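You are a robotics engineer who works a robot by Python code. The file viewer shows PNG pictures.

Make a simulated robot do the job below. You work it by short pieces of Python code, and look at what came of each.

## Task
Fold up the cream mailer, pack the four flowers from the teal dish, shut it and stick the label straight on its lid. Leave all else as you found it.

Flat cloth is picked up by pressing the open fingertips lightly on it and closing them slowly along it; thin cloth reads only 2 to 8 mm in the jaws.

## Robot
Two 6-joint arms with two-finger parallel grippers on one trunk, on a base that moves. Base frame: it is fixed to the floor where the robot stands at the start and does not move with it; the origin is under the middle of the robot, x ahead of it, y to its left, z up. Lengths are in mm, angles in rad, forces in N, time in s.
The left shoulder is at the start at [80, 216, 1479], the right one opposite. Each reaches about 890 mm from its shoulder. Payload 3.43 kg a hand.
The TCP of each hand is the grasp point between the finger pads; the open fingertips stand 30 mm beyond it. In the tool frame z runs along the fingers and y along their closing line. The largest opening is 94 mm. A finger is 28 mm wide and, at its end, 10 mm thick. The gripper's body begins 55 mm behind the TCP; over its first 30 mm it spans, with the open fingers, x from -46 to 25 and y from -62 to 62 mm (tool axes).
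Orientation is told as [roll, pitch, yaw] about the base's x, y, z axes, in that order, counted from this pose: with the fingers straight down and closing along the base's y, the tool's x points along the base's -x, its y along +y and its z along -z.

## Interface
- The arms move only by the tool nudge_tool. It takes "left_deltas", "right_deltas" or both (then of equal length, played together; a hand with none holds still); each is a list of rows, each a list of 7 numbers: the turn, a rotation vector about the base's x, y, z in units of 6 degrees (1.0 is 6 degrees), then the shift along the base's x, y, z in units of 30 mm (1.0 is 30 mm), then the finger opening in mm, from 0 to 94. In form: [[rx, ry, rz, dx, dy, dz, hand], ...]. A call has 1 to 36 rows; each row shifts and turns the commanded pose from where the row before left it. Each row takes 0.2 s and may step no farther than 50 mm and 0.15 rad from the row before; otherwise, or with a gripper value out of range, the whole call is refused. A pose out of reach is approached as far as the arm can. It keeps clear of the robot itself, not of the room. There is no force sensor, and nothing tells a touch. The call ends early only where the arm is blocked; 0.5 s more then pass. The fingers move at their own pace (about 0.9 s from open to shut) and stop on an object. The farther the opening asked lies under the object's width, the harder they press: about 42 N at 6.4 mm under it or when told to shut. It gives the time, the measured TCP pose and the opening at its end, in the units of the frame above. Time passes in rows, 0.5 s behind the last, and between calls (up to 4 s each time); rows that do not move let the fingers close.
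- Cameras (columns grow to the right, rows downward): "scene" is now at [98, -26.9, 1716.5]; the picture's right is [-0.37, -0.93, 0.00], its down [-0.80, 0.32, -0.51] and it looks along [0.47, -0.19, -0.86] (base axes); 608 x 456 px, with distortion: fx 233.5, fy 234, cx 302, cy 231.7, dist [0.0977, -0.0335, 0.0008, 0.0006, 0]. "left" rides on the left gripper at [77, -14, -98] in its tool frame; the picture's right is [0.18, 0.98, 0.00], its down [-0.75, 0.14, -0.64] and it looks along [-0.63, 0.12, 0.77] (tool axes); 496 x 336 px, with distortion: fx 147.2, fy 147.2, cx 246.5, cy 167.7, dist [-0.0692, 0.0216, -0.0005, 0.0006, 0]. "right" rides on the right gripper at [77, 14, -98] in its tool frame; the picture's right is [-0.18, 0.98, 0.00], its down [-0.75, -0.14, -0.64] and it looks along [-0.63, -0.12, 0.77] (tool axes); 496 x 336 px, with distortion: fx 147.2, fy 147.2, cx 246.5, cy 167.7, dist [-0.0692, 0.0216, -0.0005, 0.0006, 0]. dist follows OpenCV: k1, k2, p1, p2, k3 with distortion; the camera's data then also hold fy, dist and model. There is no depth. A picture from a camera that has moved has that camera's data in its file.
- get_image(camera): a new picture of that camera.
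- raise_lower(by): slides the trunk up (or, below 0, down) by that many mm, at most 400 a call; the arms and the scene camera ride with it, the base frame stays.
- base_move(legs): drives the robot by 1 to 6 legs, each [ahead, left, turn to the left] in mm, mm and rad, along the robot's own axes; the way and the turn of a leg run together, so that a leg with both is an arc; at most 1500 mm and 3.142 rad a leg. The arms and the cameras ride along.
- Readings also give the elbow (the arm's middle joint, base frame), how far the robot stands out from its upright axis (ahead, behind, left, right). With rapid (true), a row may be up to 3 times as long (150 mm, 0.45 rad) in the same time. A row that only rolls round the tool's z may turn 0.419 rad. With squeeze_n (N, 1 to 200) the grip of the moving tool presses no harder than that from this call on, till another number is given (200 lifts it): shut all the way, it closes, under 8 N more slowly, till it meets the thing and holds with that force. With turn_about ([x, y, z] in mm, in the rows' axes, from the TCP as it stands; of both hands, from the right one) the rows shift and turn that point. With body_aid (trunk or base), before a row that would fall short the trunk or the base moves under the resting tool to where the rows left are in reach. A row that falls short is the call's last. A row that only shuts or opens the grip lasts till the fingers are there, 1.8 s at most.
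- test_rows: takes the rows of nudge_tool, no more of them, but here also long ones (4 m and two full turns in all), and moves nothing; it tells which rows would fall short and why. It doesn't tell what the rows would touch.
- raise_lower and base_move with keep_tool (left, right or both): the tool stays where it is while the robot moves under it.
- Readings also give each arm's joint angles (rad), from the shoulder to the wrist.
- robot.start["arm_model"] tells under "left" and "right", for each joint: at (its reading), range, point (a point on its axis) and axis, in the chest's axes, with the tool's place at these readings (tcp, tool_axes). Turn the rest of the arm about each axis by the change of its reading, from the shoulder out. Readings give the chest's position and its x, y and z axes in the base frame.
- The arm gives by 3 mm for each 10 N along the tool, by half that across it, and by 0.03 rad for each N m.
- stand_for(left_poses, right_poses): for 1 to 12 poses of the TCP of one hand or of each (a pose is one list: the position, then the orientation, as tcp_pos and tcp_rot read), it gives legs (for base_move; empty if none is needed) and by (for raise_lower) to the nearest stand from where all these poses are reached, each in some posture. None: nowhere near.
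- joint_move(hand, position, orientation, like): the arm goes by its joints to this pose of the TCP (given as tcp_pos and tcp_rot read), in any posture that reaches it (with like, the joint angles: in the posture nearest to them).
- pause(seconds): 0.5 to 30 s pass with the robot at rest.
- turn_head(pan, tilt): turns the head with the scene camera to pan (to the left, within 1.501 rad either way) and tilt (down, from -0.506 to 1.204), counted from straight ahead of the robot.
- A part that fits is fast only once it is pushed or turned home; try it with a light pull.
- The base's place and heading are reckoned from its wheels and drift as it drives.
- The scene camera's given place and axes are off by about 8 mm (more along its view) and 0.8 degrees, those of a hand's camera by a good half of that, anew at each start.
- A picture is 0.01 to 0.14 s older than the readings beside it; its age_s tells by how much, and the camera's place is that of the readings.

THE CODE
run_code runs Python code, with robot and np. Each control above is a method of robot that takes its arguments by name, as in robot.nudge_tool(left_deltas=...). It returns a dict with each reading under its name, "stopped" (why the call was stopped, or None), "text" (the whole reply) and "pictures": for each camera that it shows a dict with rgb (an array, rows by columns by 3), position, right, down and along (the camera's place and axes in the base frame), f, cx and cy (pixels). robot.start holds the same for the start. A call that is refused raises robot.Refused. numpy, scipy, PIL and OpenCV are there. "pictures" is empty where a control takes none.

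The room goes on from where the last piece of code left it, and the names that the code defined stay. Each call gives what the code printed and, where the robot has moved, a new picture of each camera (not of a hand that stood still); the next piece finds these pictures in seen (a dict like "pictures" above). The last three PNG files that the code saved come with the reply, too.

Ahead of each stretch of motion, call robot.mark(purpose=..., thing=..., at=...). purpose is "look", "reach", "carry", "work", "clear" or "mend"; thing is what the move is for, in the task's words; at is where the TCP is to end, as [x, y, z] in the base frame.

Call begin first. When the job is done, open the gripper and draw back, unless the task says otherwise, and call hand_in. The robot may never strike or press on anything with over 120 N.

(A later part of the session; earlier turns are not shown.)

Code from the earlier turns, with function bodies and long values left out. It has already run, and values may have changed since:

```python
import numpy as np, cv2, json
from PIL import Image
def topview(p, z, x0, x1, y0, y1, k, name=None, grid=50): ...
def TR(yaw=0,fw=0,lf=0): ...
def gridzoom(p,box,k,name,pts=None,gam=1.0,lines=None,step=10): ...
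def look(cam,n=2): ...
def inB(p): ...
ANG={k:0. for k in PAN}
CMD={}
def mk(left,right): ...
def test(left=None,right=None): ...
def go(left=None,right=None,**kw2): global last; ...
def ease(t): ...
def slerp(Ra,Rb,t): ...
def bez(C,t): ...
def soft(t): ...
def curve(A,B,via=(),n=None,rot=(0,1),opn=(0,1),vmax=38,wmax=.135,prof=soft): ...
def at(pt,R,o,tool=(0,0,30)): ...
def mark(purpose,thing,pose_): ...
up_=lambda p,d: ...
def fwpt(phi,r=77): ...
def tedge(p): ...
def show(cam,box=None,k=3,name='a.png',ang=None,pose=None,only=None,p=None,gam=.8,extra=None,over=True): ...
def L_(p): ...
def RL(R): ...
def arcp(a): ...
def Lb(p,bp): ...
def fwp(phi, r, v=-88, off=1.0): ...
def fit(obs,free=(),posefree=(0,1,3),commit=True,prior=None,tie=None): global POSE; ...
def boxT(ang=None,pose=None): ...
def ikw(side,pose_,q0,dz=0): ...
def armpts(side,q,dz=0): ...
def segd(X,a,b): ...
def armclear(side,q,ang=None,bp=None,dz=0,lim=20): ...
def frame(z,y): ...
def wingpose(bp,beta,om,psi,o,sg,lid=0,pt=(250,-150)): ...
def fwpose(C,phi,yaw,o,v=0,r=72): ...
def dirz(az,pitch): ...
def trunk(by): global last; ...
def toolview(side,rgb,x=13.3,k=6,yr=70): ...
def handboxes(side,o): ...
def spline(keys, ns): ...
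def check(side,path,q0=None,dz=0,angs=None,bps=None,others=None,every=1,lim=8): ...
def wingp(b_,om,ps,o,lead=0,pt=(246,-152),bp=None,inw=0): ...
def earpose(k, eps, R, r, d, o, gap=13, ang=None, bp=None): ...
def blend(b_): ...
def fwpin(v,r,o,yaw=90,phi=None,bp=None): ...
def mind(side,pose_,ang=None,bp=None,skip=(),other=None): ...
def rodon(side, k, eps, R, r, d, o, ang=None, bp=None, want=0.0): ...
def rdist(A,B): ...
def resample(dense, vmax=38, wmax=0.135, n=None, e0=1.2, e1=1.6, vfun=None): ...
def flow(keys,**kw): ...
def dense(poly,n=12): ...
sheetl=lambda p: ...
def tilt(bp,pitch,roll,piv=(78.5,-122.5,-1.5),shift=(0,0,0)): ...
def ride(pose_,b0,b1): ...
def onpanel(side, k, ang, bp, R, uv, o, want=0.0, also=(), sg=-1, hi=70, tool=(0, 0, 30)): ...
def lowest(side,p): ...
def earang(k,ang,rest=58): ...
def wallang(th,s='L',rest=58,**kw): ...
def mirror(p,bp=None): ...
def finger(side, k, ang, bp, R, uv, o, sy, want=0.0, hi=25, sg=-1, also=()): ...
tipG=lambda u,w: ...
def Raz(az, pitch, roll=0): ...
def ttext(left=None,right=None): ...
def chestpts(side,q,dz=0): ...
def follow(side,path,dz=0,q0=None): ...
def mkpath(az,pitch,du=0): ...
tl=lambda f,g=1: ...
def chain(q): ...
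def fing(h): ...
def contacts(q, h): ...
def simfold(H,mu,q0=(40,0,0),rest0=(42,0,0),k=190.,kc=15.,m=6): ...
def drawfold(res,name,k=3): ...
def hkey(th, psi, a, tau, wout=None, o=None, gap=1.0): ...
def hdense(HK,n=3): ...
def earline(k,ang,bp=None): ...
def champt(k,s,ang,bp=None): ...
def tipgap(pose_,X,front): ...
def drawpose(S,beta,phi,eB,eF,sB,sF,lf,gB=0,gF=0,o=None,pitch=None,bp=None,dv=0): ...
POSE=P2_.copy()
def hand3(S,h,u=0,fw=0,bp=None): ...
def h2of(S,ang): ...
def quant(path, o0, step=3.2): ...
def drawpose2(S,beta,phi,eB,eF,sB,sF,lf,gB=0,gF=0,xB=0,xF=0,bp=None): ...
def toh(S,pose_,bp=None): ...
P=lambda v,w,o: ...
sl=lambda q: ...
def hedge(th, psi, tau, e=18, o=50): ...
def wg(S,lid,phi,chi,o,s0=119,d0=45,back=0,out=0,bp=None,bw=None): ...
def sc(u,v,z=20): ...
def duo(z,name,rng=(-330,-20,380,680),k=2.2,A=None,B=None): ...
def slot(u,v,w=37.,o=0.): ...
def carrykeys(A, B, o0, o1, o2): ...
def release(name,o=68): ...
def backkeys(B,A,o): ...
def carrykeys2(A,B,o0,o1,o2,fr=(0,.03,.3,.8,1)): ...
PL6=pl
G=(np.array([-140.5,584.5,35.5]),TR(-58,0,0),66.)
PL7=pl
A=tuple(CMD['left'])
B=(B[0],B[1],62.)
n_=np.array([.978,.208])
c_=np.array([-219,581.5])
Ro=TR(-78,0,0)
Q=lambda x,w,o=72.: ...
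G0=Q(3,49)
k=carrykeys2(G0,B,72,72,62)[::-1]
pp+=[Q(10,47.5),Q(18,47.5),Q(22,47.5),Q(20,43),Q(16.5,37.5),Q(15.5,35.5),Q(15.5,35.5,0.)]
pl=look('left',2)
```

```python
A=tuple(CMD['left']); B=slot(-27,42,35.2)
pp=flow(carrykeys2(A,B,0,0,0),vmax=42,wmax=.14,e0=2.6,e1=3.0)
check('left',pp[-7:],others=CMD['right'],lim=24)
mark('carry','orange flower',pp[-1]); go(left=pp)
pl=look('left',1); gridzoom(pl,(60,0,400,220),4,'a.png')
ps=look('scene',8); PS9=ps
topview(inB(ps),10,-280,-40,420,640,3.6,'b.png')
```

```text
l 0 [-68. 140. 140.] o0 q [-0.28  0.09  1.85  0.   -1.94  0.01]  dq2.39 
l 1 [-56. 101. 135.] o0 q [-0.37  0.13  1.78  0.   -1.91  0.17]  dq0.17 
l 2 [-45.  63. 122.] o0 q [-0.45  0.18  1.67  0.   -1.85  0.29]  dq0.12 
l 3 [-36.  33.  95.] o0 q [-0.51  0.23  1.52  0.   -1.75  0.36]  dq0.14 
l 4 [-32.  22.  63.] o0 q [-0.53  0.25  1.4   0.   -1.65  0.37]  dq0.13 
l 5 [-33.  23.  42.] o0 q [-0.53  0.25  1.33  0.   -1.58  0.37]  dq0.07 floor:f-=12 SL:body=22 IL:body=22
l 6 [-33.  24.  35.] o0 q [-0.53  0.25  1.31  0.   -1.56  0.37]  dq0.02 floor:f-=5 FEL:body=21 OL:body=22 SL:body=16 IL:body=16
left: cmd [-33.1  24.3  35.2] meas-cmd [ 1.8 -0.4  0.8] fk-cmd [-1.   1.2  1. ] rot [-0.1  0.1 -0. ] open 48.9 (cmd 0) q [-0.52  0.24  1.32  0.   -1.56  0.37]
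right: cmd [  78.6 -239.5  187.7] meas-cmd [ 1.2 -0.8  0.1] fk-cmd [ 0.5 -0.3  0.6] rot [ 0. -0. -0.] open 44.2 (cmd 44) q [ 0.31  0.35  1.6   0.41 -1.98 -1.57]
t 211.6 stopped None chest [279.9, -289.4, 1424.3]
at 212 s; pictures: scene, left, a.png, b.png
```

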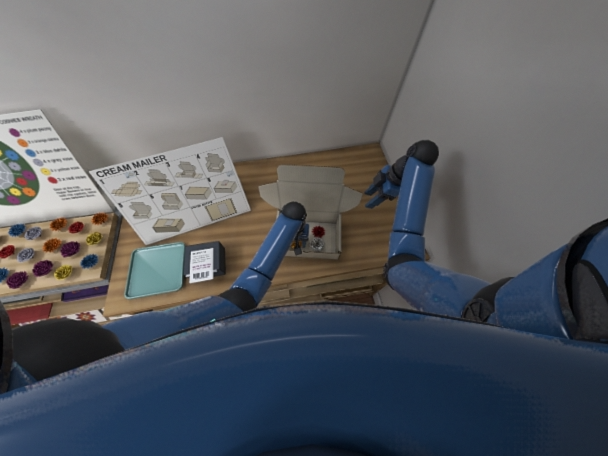

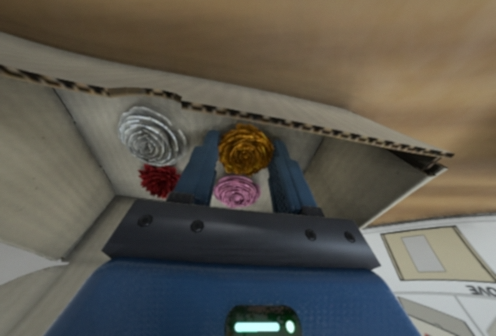

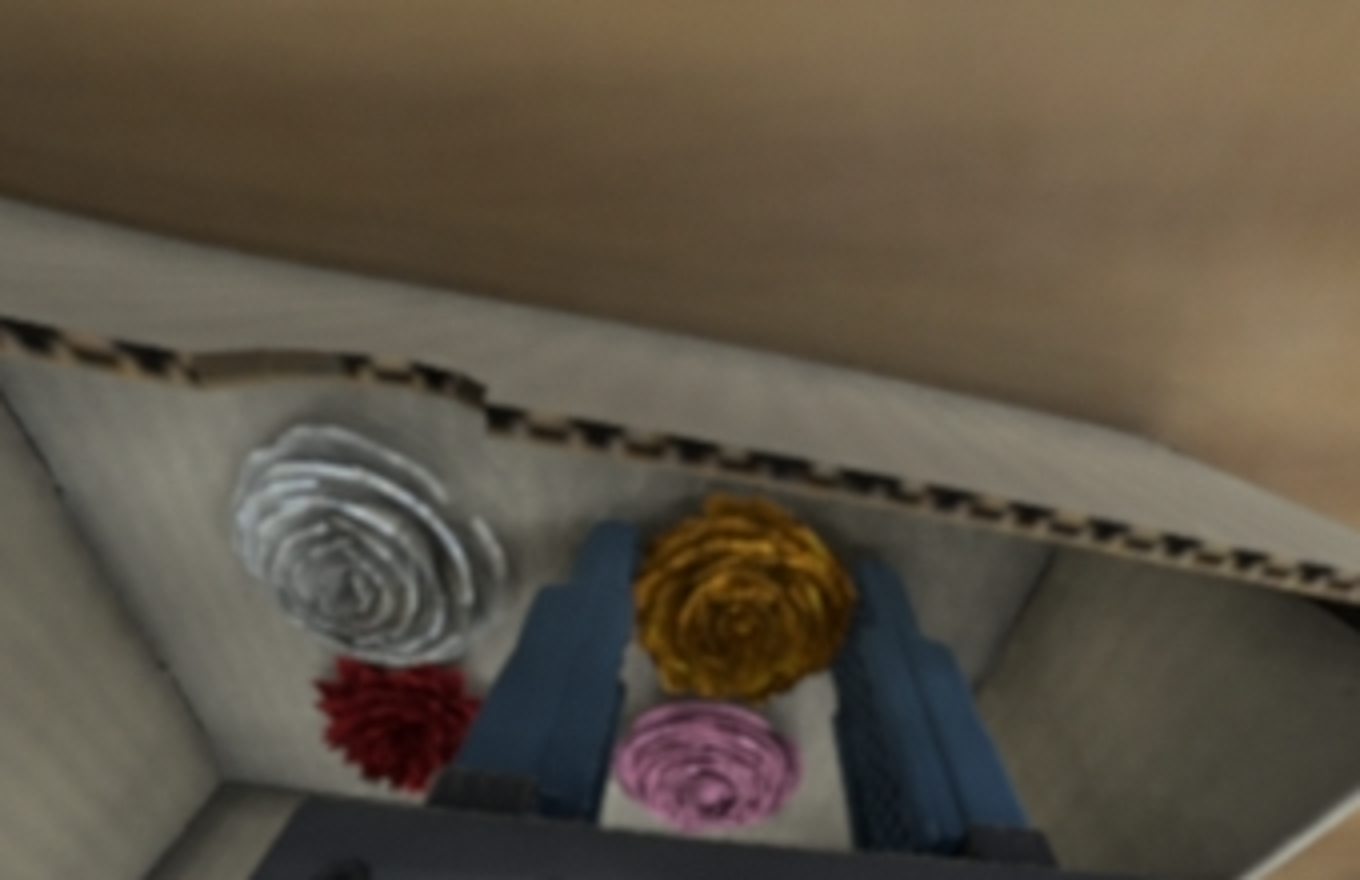

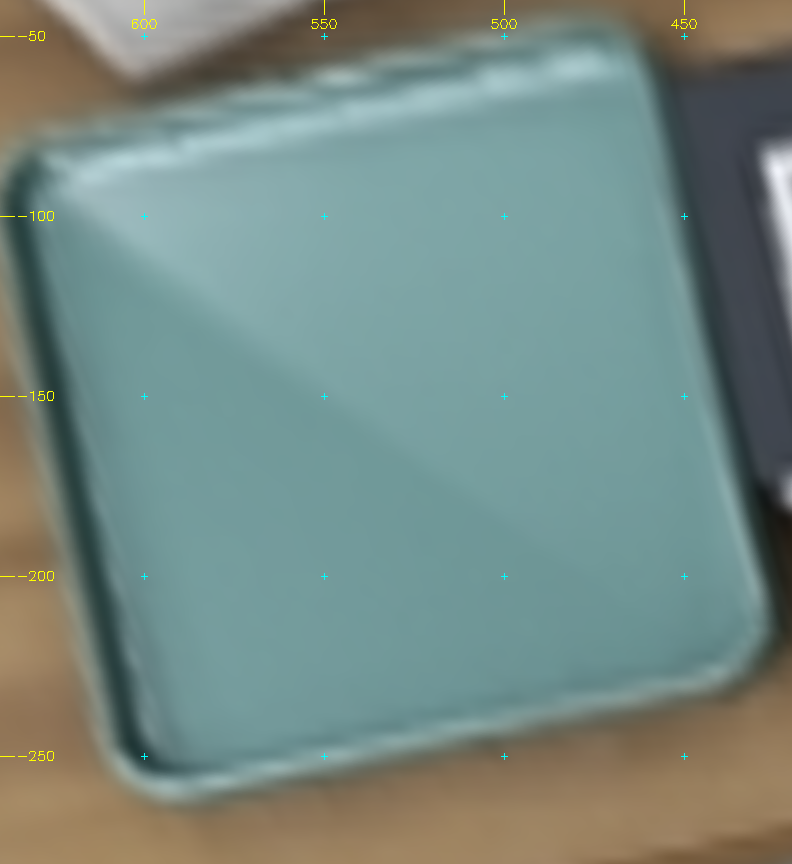

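```python
B=tuple(CMD['left']); B=(B[0],B[1],62.)
Lw=up_(wg('L',5,0,22,44,s0=112,d0=108),[6,0,0]); print(Lw[0])
Lk=[B,up_(B,[0,0,45]),(B[0]+[0,10,88],slerp(B[1],Lw[1],.05),62.),(np.array([-18,120,158.]),slerp(B[1],Lw[1],.42),52.),(np.array([38,196,180.]),slerp(B[1],Lw[1],.8),44.),Lw]
Lp=quant(flow(Lk,vmax=42,wmax=.14),62)
q=check('left',Lp,lim=16,every=2,others=CMD['right'])
test(left=[B]+Lp)
CHI=20; S0=115; D0=45
for S,side,q0 in (('L','left',q),('R','right',None)):
    ks=[(5,0),(6,25),(7,50),(8,75),(11,92),(25,93),(42,93),(52,93),(60,93)]
    path=[wg(S,l,p,CHI,0,S0,D0) for l,p in ks]
    check(side,path,q0=q0,angs=[dict(lid=l,WL=p,WR=p) for l,p in ks],lim=22)
```

```text
[ 89.67385951 198.36910077 189.70318645]
l 0 [-33.  24.  52.] o62 q [-0.53  0.25  1.36 -0.   -1.61  0.37]  dq0.05 
l 2 [-33.  37. 129.] o62 q [-0.49  0.23  1.63  0.01 -1.84  0.24]  dq0.14 
l 4 [-29.  75. 153.] o59 q [-0.38  0.19  1.75  0.07 -1.87 -0.11]  dq0.18 
l 6 [-20. 115. 157.] o54 q [-0.25  0.18  1.77  0.15 -1.86 -0.48]  dq0.18 
l 8 [ -3. 155. 164.] o51 q [-0.12  0.22  1.74  0.23 -1.88 -0.84]  dq0.18 
l 10 [ 24. 188. 176.] o47 q [-0.02  0.32  1.63  0.31 -1.9  -1.17]  dq0.16 
l 12 [ 63. 200. 185.] o44 q [ 0.02  0.46  1.43  0.37 -1.9  -1.47]  dq0.14 
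l 14 [ 90. 198. 190.] o44 q [ 0.02  0.56  1.27  0.4  -1.87 -1.64]  dq0.04 
left_deltas 16 rows, max step 39.5 mm 0.134 rad
every row is in reach
l 0 [ 82. 135. 193.] o0 q [-0.11  0.52  1.35  0.37 -1.87 -1.51]  dq0.13 lid:f-=22 WL:f-b=-3
l 1 [ 61. 132. 192.] o0 q [-0.13  0.36  1.6   0.33 -1.79 -1.07]  dq0.44 lid:f-=22 WL:f-b=-3
l 2 [ 43. 120. 191.] o0 q [-0.2   0.24  1.76  0.21 -1.69 -0.6 ]  dq0.46 lid:f-=22 WL:f+b=-3
l 3 [ 32. 103. 190.] o0 q [-0.31  0.18  1.84  0.03 -1.62 -0.1 ]  dq0.50 lid:f-=22 tuck:body=21 WL:f-b=-3
l 4 [ 24.  90. 187.] o0 q [-0.4   0.14  1.87 -0.12 -1.57  0.25]  dq0.36 lid:f-=21 tuck:body=18 WL:f+b=-3
l 5 [ -1.  90. 170.] o0 q [-0.46 -0.06  1.96 -0.22 -1.24  0.36]  dq0.33 lid:f-=21 tuck:body=17 WL:f+b=-3
l 6 [-24.  91. 143.] o0 q [-0.53 -0.25  1.91 -0.48 -0.76  0.62]  dq0.48 lid:f-=21 tuck:body=17 WL:f+b=-3
l 7 [-34.  91. 123.] o0 q [-0.57 -0.3   1.79 -0.87 -0.52  1.02]  dq0.40 lid:f-=21 tuck:body=17 WL:f+b=-3 OL:f+=20 SL:f+=19 IL:f+=19
l 8 [-39.  91. 107.] o0 q [-0.59 -0.3   1.65 -1.43 -0.44  1.58]  dq0.56 lid:f-=21 tuck:body=17 FEL:f+=15 WL:f+b=-3 OL:f+=8 SL:f+=6 IL:f+=6
r 0 [  74. -177.  193.] o0 q [ 0.16  0.33  1.65  0.38 -1.96 -1.43]  dq0.15 lid:f-=22 WR:f-b=-3
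r 1 [  53. -172.  192.] o0 q [ 0.14  0.19  1.85  0.32 -1.85 -1.  ]  dq0.43 lid:f-=22 WR:f-b=-3
r 2 [  36. -159.  191.] o0 q [ 0.05  0.07  1.99  0.19 -1.73 -0.53]  dq0.46 lid:f-=22 WR:f+b=-3
r 3 [  26. -142.  190.] o0 q [-0.09  0.02  2.05 -0.01 -1.66 -0.02]  dq0.51 lid:f-=22 tuck:body=21 WR:f-b=-3
r 4 [  19. -129.  187.] o0 q [-0.2  -0.01  2.05 -0.17 -1.62  0.35]  dq0.37 lid:f+=21 tuck:body=18 WR:f+b=-3
r 5 [  -6. -127.  170.] o0 q [-0.3  -0.21  2.11 -0.32 -1.27  0.51]  dq0.35 lid:f+=21 tuck:body=17 WR:f+b=-3
r 6 [ -30. -127.  143.] o0 q [-0.42 -0.39  2.01 -0.69 -0.85  0.89]  dq0.42 lid:f+=21 tuck:body=17 WR:f-b=-3
r 7 [ -39. -126.  123.] o0 q [-0.5  -0.43  1.88 -1.09 -0.71  1.31]  dq0.42 lid:f+=21 tuck:body=17 WR:f+b=-3 OR:f-=20 SR:f-=19 IR:f-=19
r 8 [ -45. -126.  107.] o0 q [-0.55 -0.42  1.73 -1.47 -0.7   1.71]  dq0.40 lid:f+=21 tuck:body=17 FER:f-=15 WR:f+b=-3 OR:f-=8 SR:f-=6 IR:f-=6
at 212 s; pictures: scene
```

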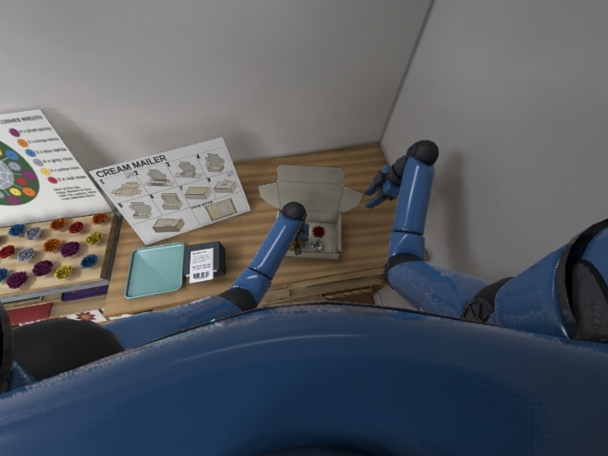

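```python
check('left',Lp[-4:],lim=22,q0=q)
mark('clear','orange flower',B); go(left=[B])
mark('reach','left wing of the lid',Lp[-1]); go(left=Lp)
show('scene',(235,150,415,275),7,'a.png')
show('left',(130,60,380,220),5,'b.png')
show('right',(130,60,380,220),5,'c.png')
```

```text
l 0 [ 42. 197. 181.] o44 q [ 0.01  0.38  1.54  0.34 -1.91 -1.33]  dq0.31 
l 1 [ 63. 200. 185.] o44 q [ 0.02  0.46  1.43  0.37 -1.9  -1.47]  dq0.14 WL:f+=21
l 2 [ 83. 199. 189.] o44 q [ 0.02  0.53  1.31  0.39 -1.88 -1.59]  dq0.12 WL:f+=21
l 3 [ 90. 198. 190.] o44 q [ 0.02  0.56  1.27  0.4  -1.87 -1.64]  dq0.04 
left: cmd [-33.1  24.3  35.2] meas-cmd [ 2.2 -0.7  0.7] fk-cmd [-0.2 -0.   1.2] rot [-0.1  0.1 -0. ] open 62.0 (cmd 62) q [-0.53  0.25  1.32  0.   -1.56  0.37]
right: cmd [  78.6 -239.5  187.7] meas-cmd [ 1.2 -0.8  0.1] fk-cmd [ 0.6 -0.3  0.6] rot [ 0. -0. -0.] open 44.2 (cmd 44) q [ 0.31  0.35  1.6   0.41 -1.98 -1.57]
t 212.4 stopped None chest [280.0, -289.3, 1424.3]
left: cmd [ 89.7 198.4 189.7] meas-cmd [-0.8  1.6 -1. ] fk-cmd [-1.1  1.6  0.5] rot [ 0.1  0.1 -0.1] open 43.8 (cmd 44) q [ 0.02  0.55  1.28  0.4  -1.88 -1.64]
right: cmd [  78.6 -239.5  187.7] meas-cmd [ 1.  -0.6  0.1] fk-cmd [ 0.4 -0.2  0.7] rot [ 0. -0. -0.] open 44.2 (cmd 44) q [ 0.31  0.35  1.6   0.41 -1.98 -1.57]
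t 216.0 stopped None chest [279.7, -289.2, 1424.3]
at 216 s; pictures: scene, left, a.png, b.png, c.png
```

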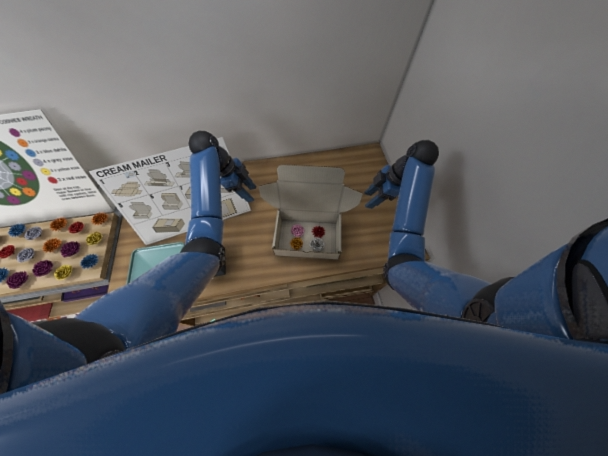

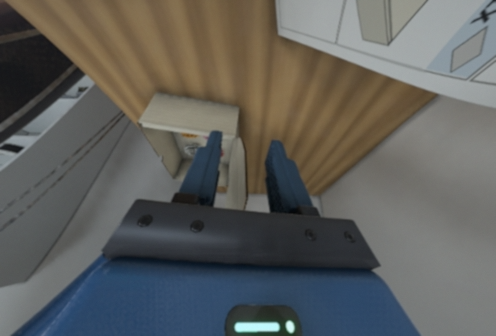

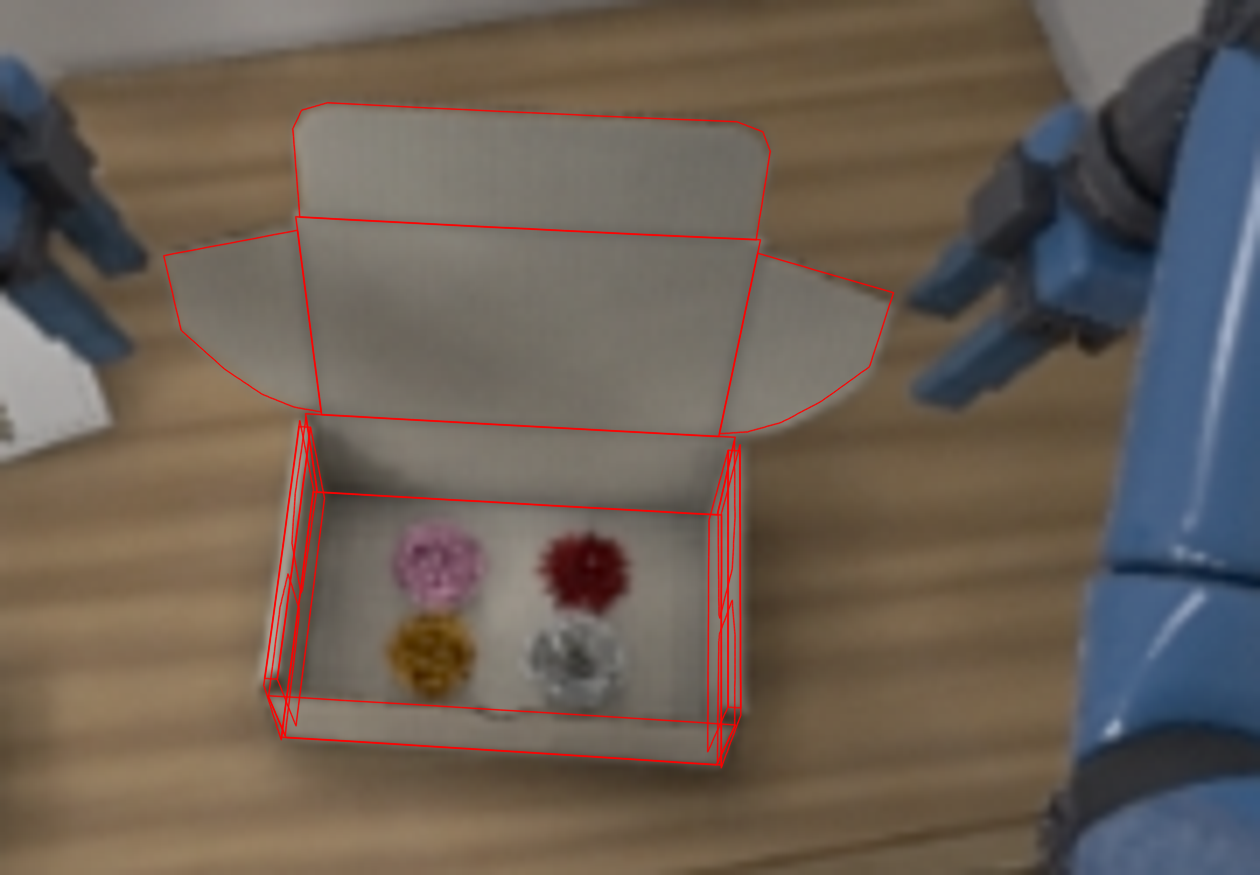

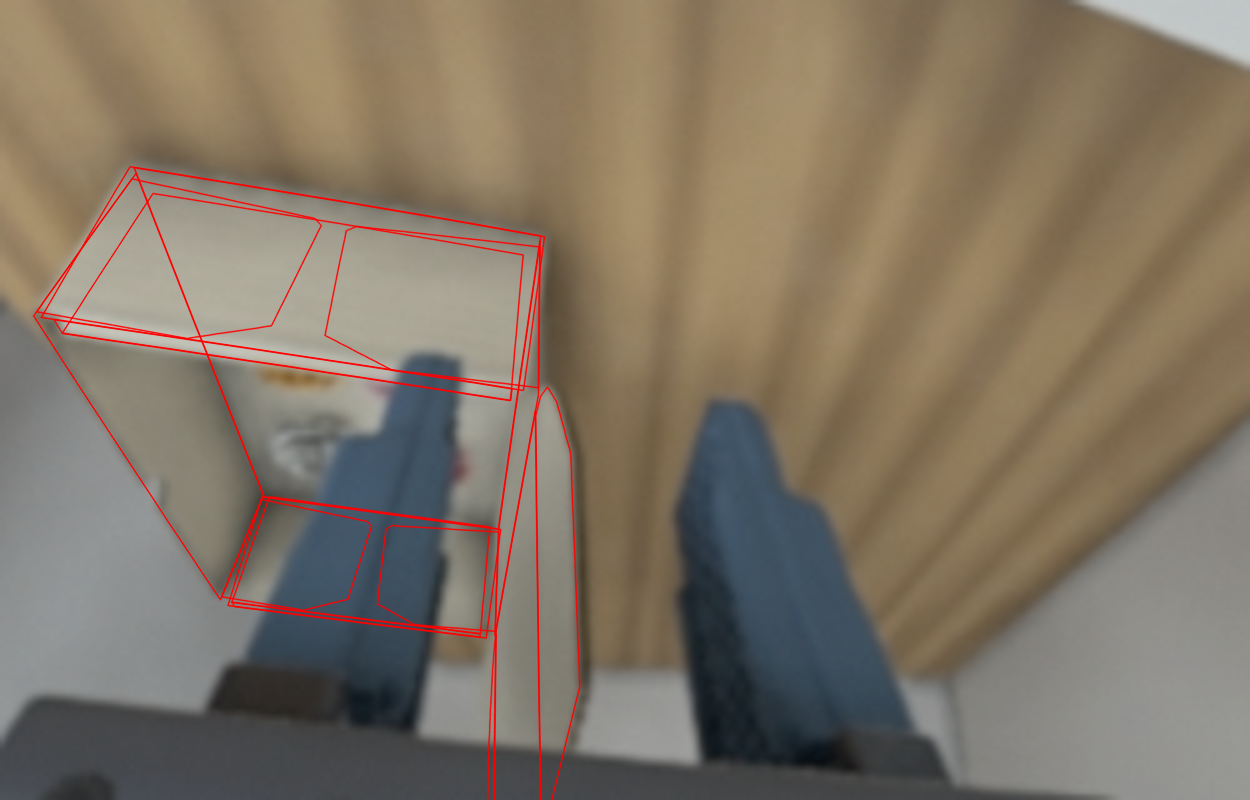

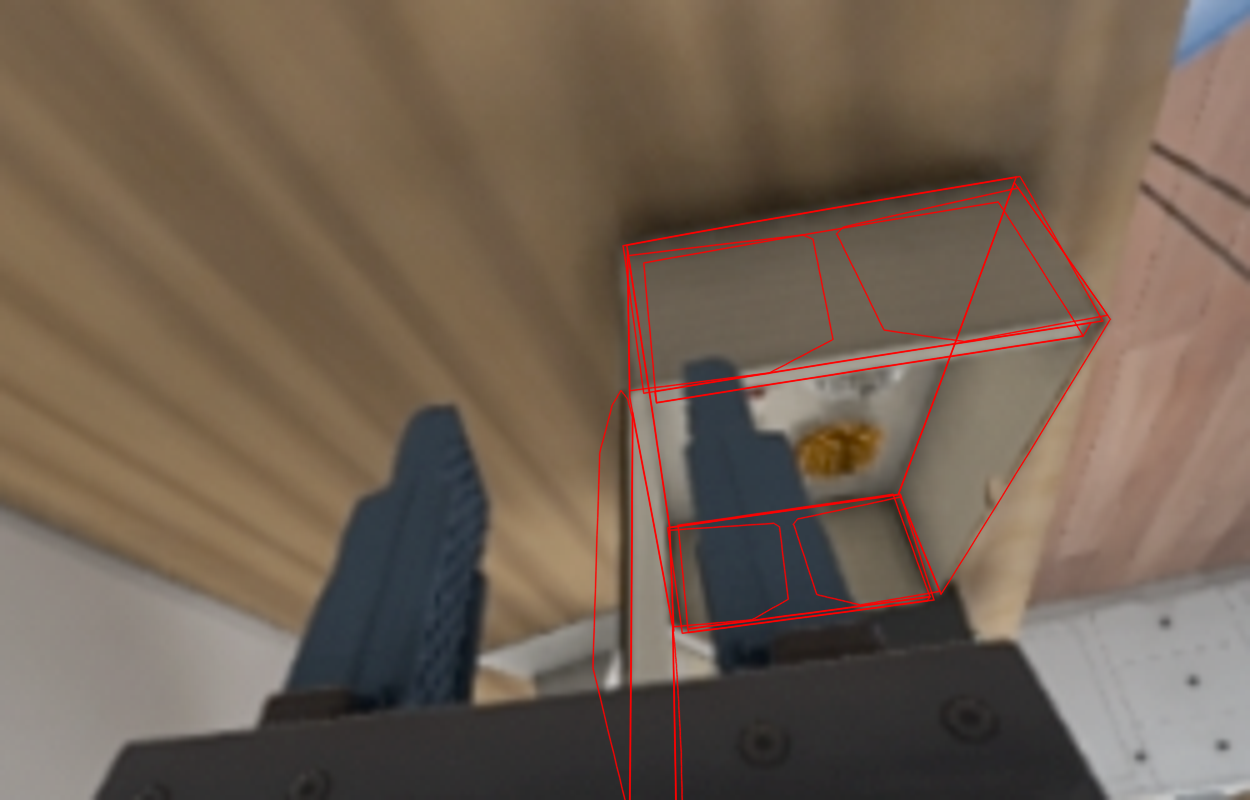

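```python
ANG.update(WR=5,WL=-1)
PP_={}
for S,side,ph in (('L','left',0),('R','right',3)):
    A=tuple(CMD[side]); G=wg(S,5,ph,CHI,44.,S0,D0); G1=(G[0]+[8,0,0],G[1],30.)
    p=quant(curve(A,G1,n=5,opn=(.5,1)),44)
    p+=[(G[0]+[5,0,0],G[1],0.),(G[0]+[2,0,0],G[1],0.),(G[0],G[1],0.),(G[0],G[1],0.)]
    PP_[side]=p; check(side,p[:5],lim=10)
test(PP_['left'],PP_['right'])
mark('reach','wings of the lid',PP_['left'][-1]); go(PP_['left'],PP_['right'],squeeze_n=14)
ANG.update(lid=5,WR=3,WL=0)
show('scene',(235,150,415,275),7,'a.png')
show('left',(130,60,380,220),5,'b.png')
show('right',(130,60,380,220),5,'c.png')
```

```text
l 0 [ 90. 192. 190.] o44 q [ 0.    0.55  1.28  0.39 -1.87 -1.62]  dq0.02 
l 1 [ 90. 175. 191.] o44 q [-0.03  0.55  1.29  0.39 -1.87 -1.59]  dq0.03 
l 2 [ 90. 158. 192.] o40 q [-0.06  0.54  1.3   0.38 -1.86 -1.56]  dq0.03 
l 3 [ 90. 142. 192.] o40 q [-0.1   0.54  1.31  0.37 -1.85 -1.53]  dq0.03 
l 4 [ 90. 135. 193.] o30 q [-0.11  0.54  1.31  0.36 -1.85 -1.51]  dq0.01 WL:f+b=6
r 0 [  79. -233.  188.] o44 q [ 0.3   0.35  1.6   0.41 -1.97 -1.55]  dq0.02 
r 1 [  79. -216.  190.] o44 q [ 0.26  0.34  1.62  0.4  -1.96 -1.5 ]  dq0.05 
r 2 [  79. -200.  191.] o40 q [ 0.22  0.34  1.63  0.39 -1.95 -1.45]  dq0.05 
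r 3 [  80. -183.  192.] o40 q [ 0.18  0.33  1.64  0.38 -1.94 -1.4 ]  dq0.05 
r 4 [  80. -176.  193.] o30 q [ 0.16  0.33  1.65  0.37 -1.94 -1.38]  dq0.02 WR:f-b=8
left_deltas 9 rows, max step 16.8 mm 0.009 rad
right_deltas 9 rows, max step 16.9 mm 0.017 rad
every row is in reach
left: cmd [ 82.1 135.4 192.7] meas-cmd [0.6 1.2 0.3] fk-cmd [-0.4  0.4  1.1] rot [0.2 0.3 0.2] open 18.9 (cmd 0) q [-0.11  0.52  1.36  0.36 -1.88 -1.5 ]
right: cmd [  71.8 -176.4  192.7] meas-cmd [ 1.5 -0.1 -0.3] fk-cmd [0.8 0.2 1. ] rot [-0.2  0.1  0.2] open 20.7 (cmd 0) q [ 0.16  0.31  1.68  0.38 -1.95 -1.38]
t 218.2 stopped None chest [279.9, -289.2, 1424.3]
at 219 s; pictures: scene, right, left, a.png, b.png, c.png
```

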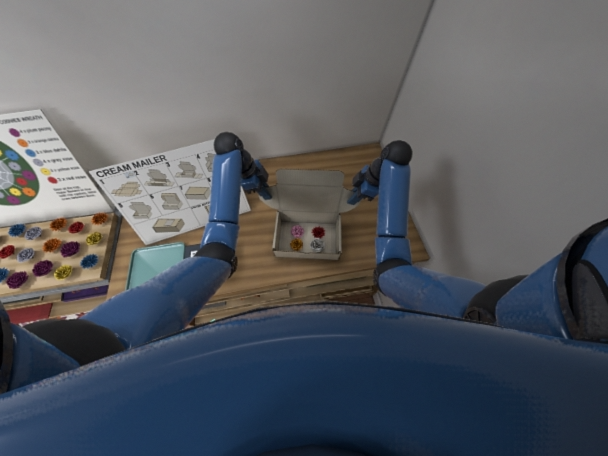

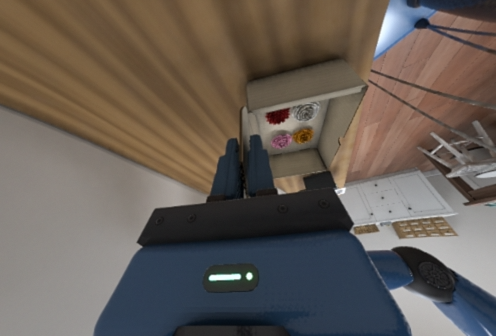

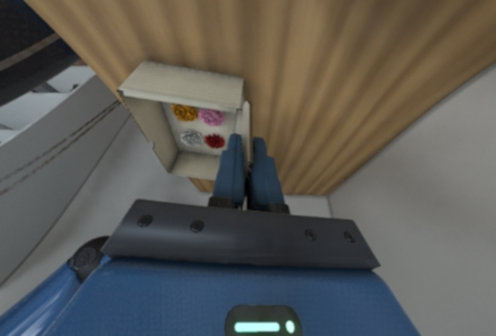

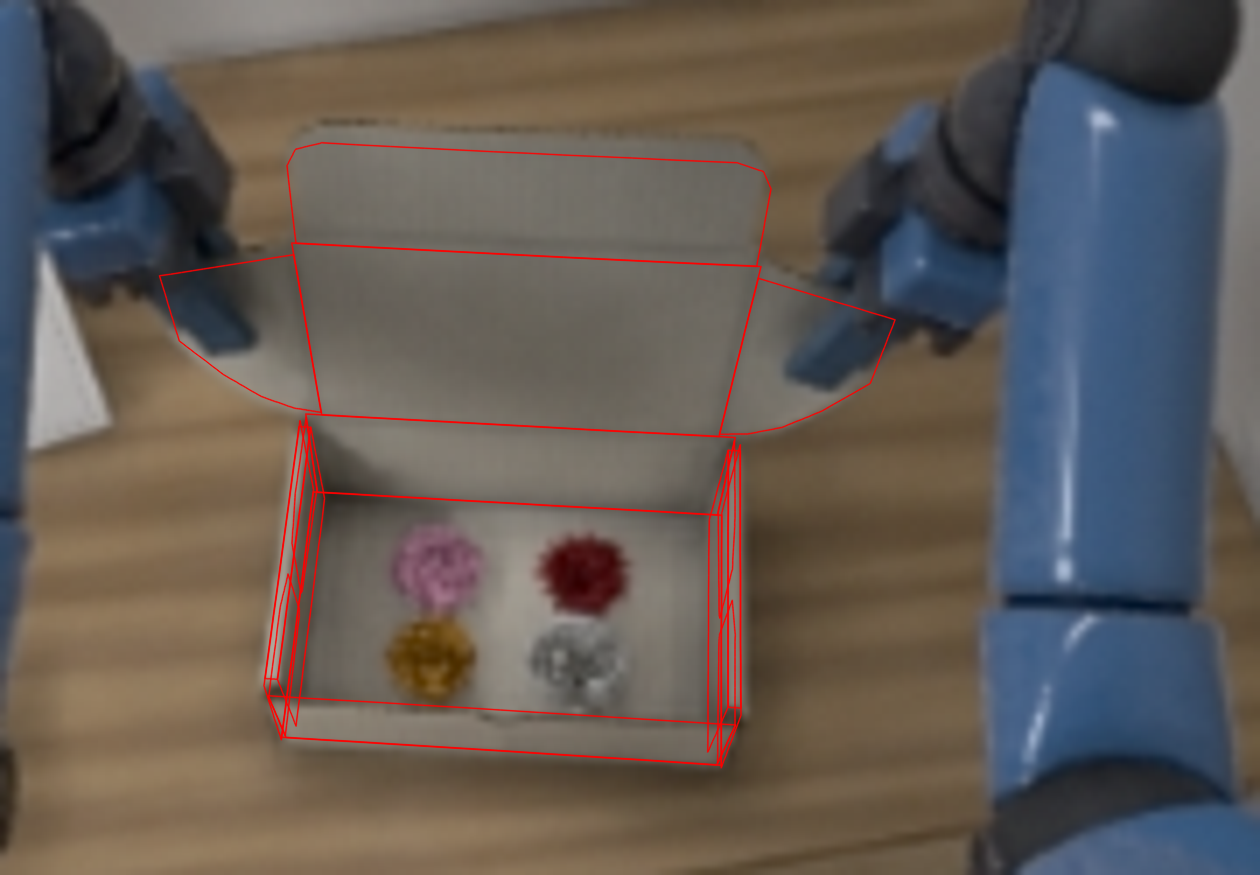

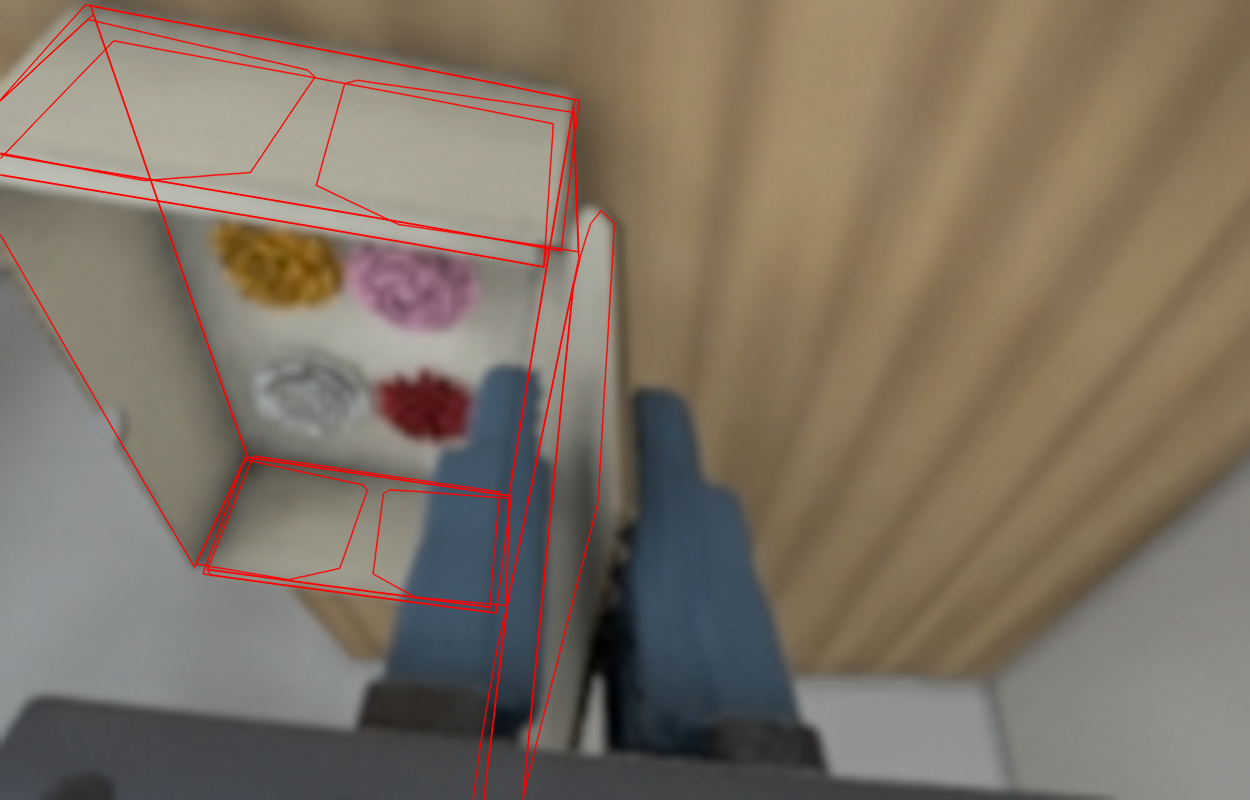

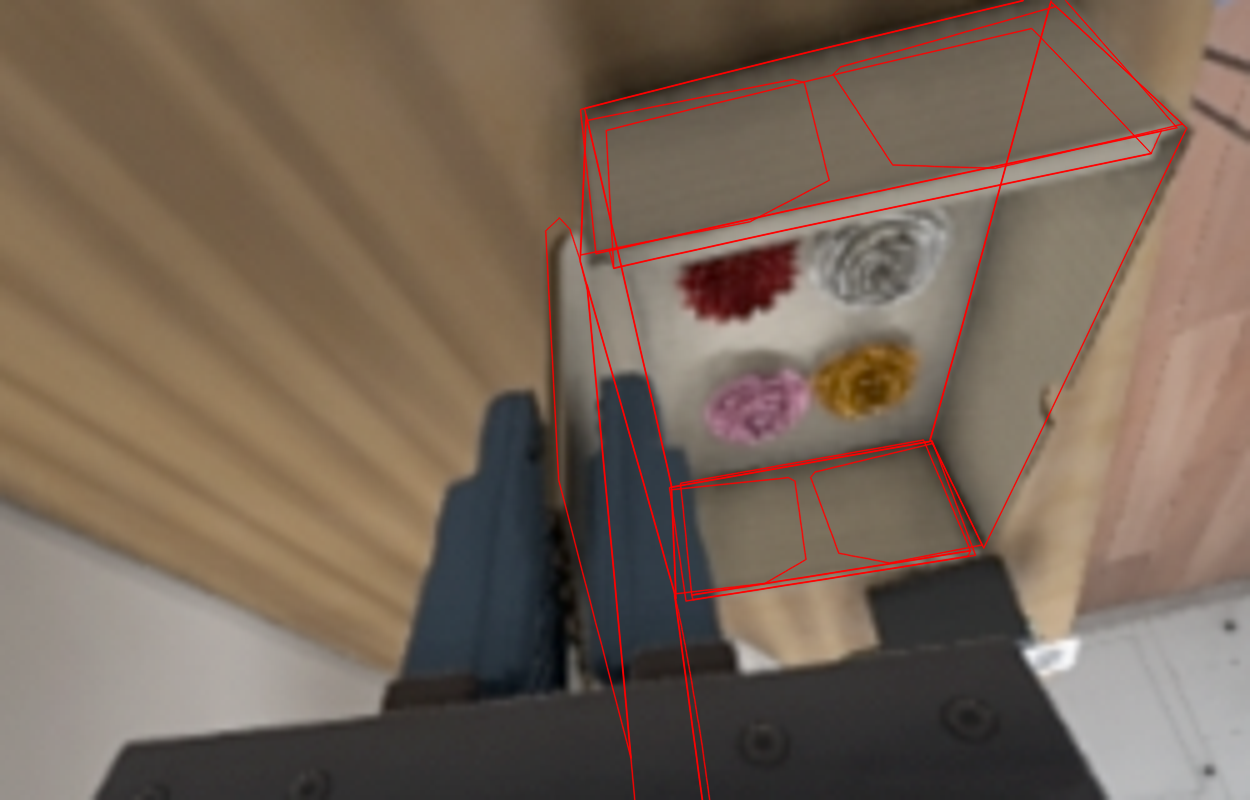

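```python
r=robot.get_image(camera='left'); print({k:v for k,v in r.items() if 'open' in k or k=='t'}); print(r['text'][:300])
show('scene',(235,150,415,275),7,'a.png')
show('left',(130,60,380,220),5,'b.png')
show('right',(130,60,380,220),5,'c.png')
```

```text
{}
taken
at 219 s; pictures: a.png, b.png, c.png
```

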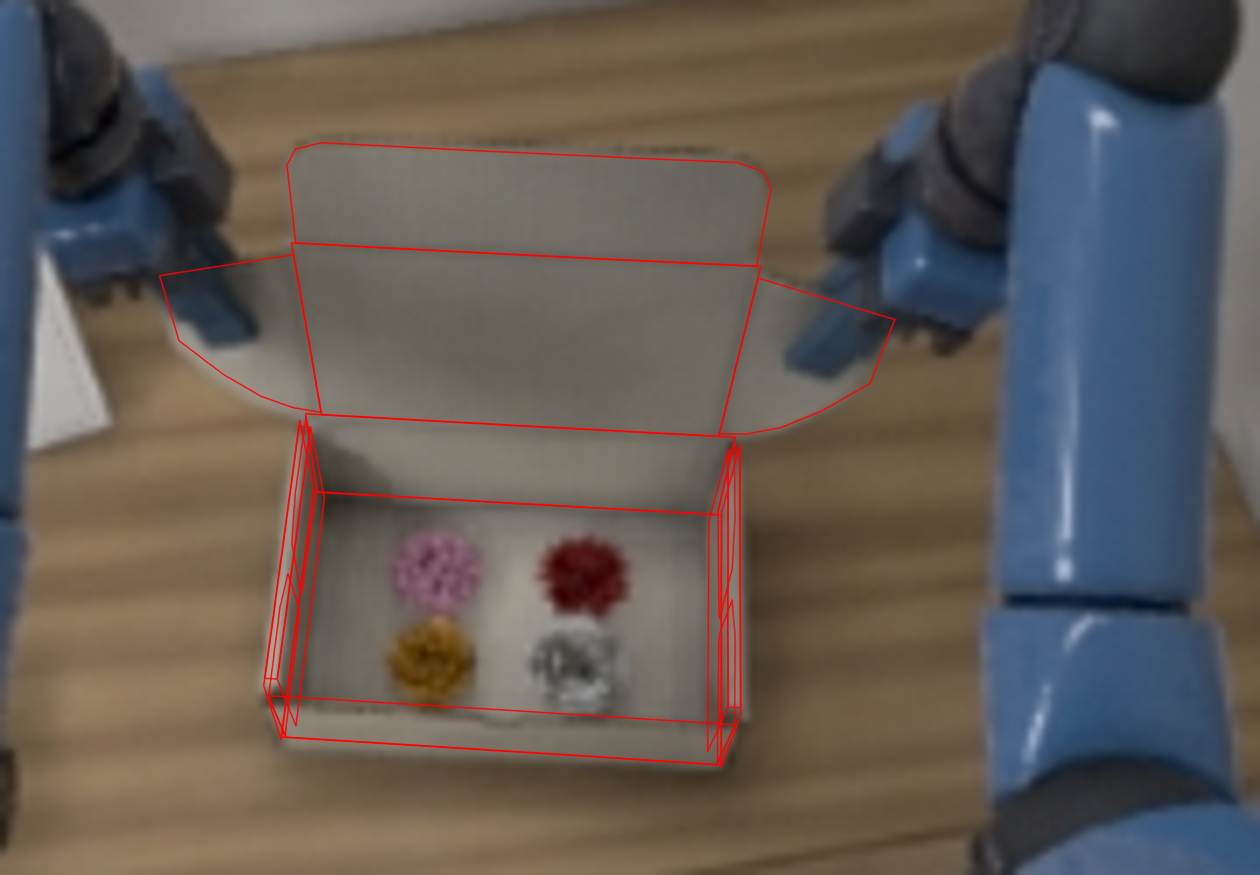

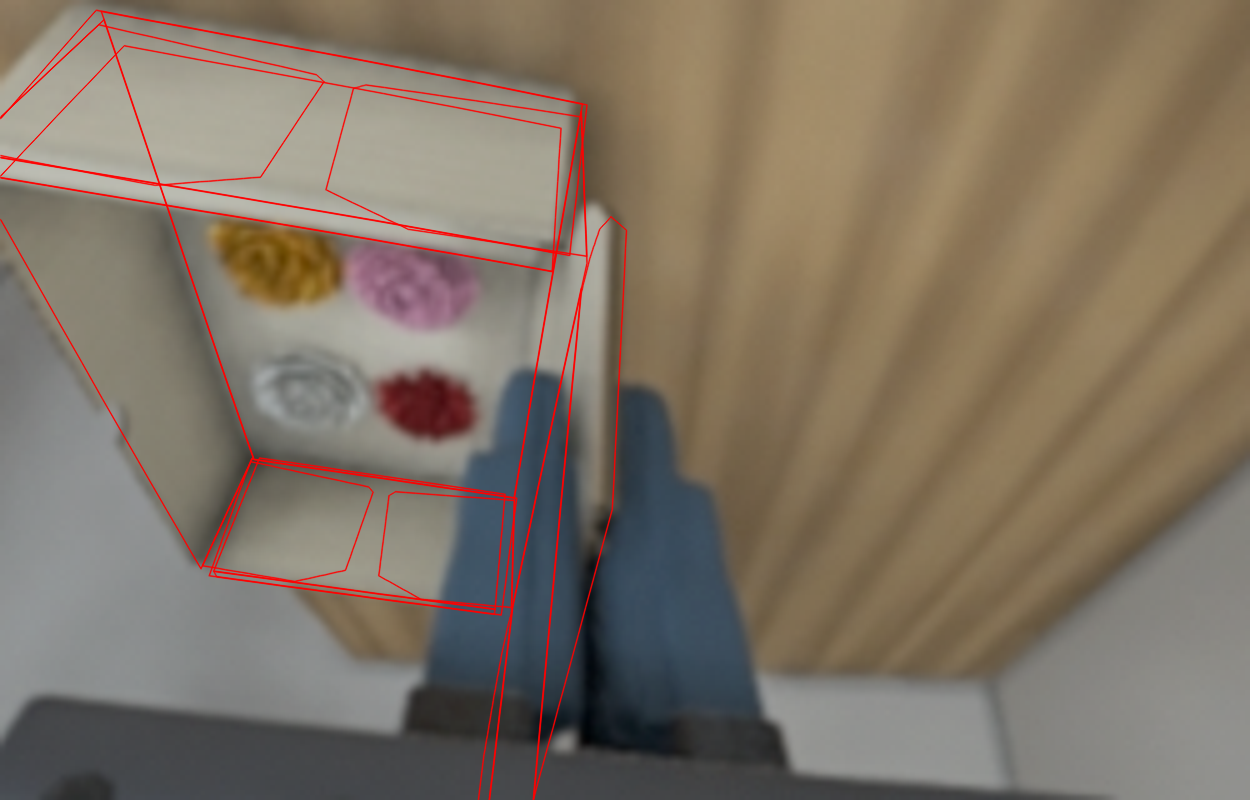

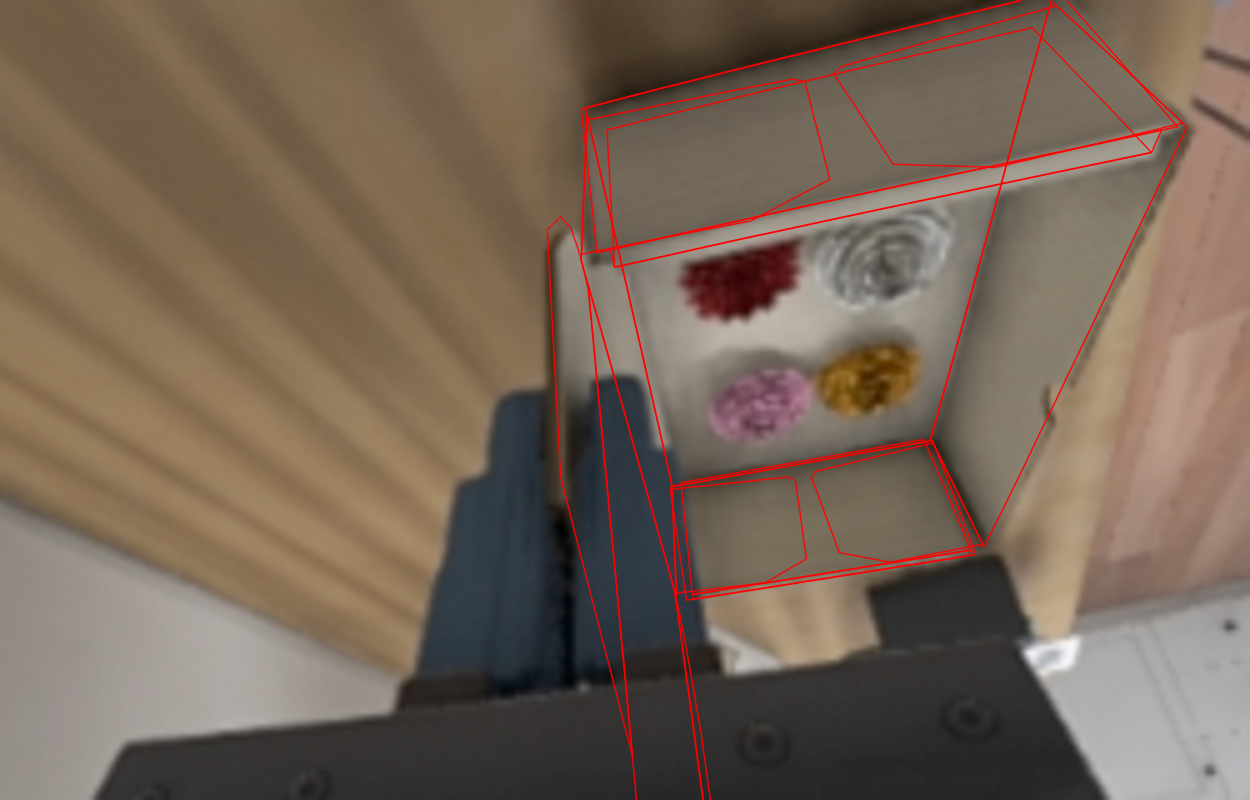

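```python
POSE[0]-=3.0; ANG.update(lid=3.6)
for S,side,ph in (('L','left',0),('R','right',3)): print((wg(S,3.6,ph,CHI,0,S0,D0)[0]-CMD[side][0]).round(1))
def wpath(S,ks):
    d=hdense(np.array(ks,float),6); return [wg(S,l,p,CHI,0.,S0,D0) for l,p in d],d
PP_={}
for S,side,ph in (('L','left',0),('R','right',3)):
    dn,d=wpath(S,[(4.5,ph),(5,25),(5.5,50),(6,75),(7,94)]); dn[0]=tuple(CMD[side])
    PP_[side]=resample(dn,n=15,e0=1.6,e1=2)
test(PP_['left'],PP_['right'])
mark('work','wings of the lid',PP_['left'][-1]); go(PP_['left'],PP_['right'])
ANG.update(lid=7,WR=94,WL=94)
show('scene',(235,150,415,275),7,'a.png')
show('left',(130,20,380,220),5,'b.png')
show('right',(130,20,380,220),5,'c.png')
```

```text
[-0.2 -0.1 -0. ]
[-0.2 -0.1  0. ]
left_deltas 15 rows, max step 6.1 mm 0.124 rad
right_deltas 15 rows, max step 5.8 mm 0.12 rad
every row is in reach
left: cmd [ 29.   88.5 191.1] meas-cmd [-0.7  1.3  0.1] fk-cmd [-1.5  1.5  1.2] rot [-0.2  0.   0.5] open 6.5 (cmd 0) q [-0.4   0.19  1.84 -0.11 -1.66  0.29]
right: cmd [  23.6 -127.2  191.1] meas-cmd [ 1.3 -0.7  1.2] fk-cmd [1.1 0.2 1.2] rot [-0.  -0.1 -0.4] open 6.3 (cmd 0) q [-0.2   0.05  2.02 -0.16 -1.71  0.38]
t 222.4 stopped None chest [279.9, -289.3, 1424.3]
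at 222 s; pictures: scene, right, left, a.png, b.png, c.png
```

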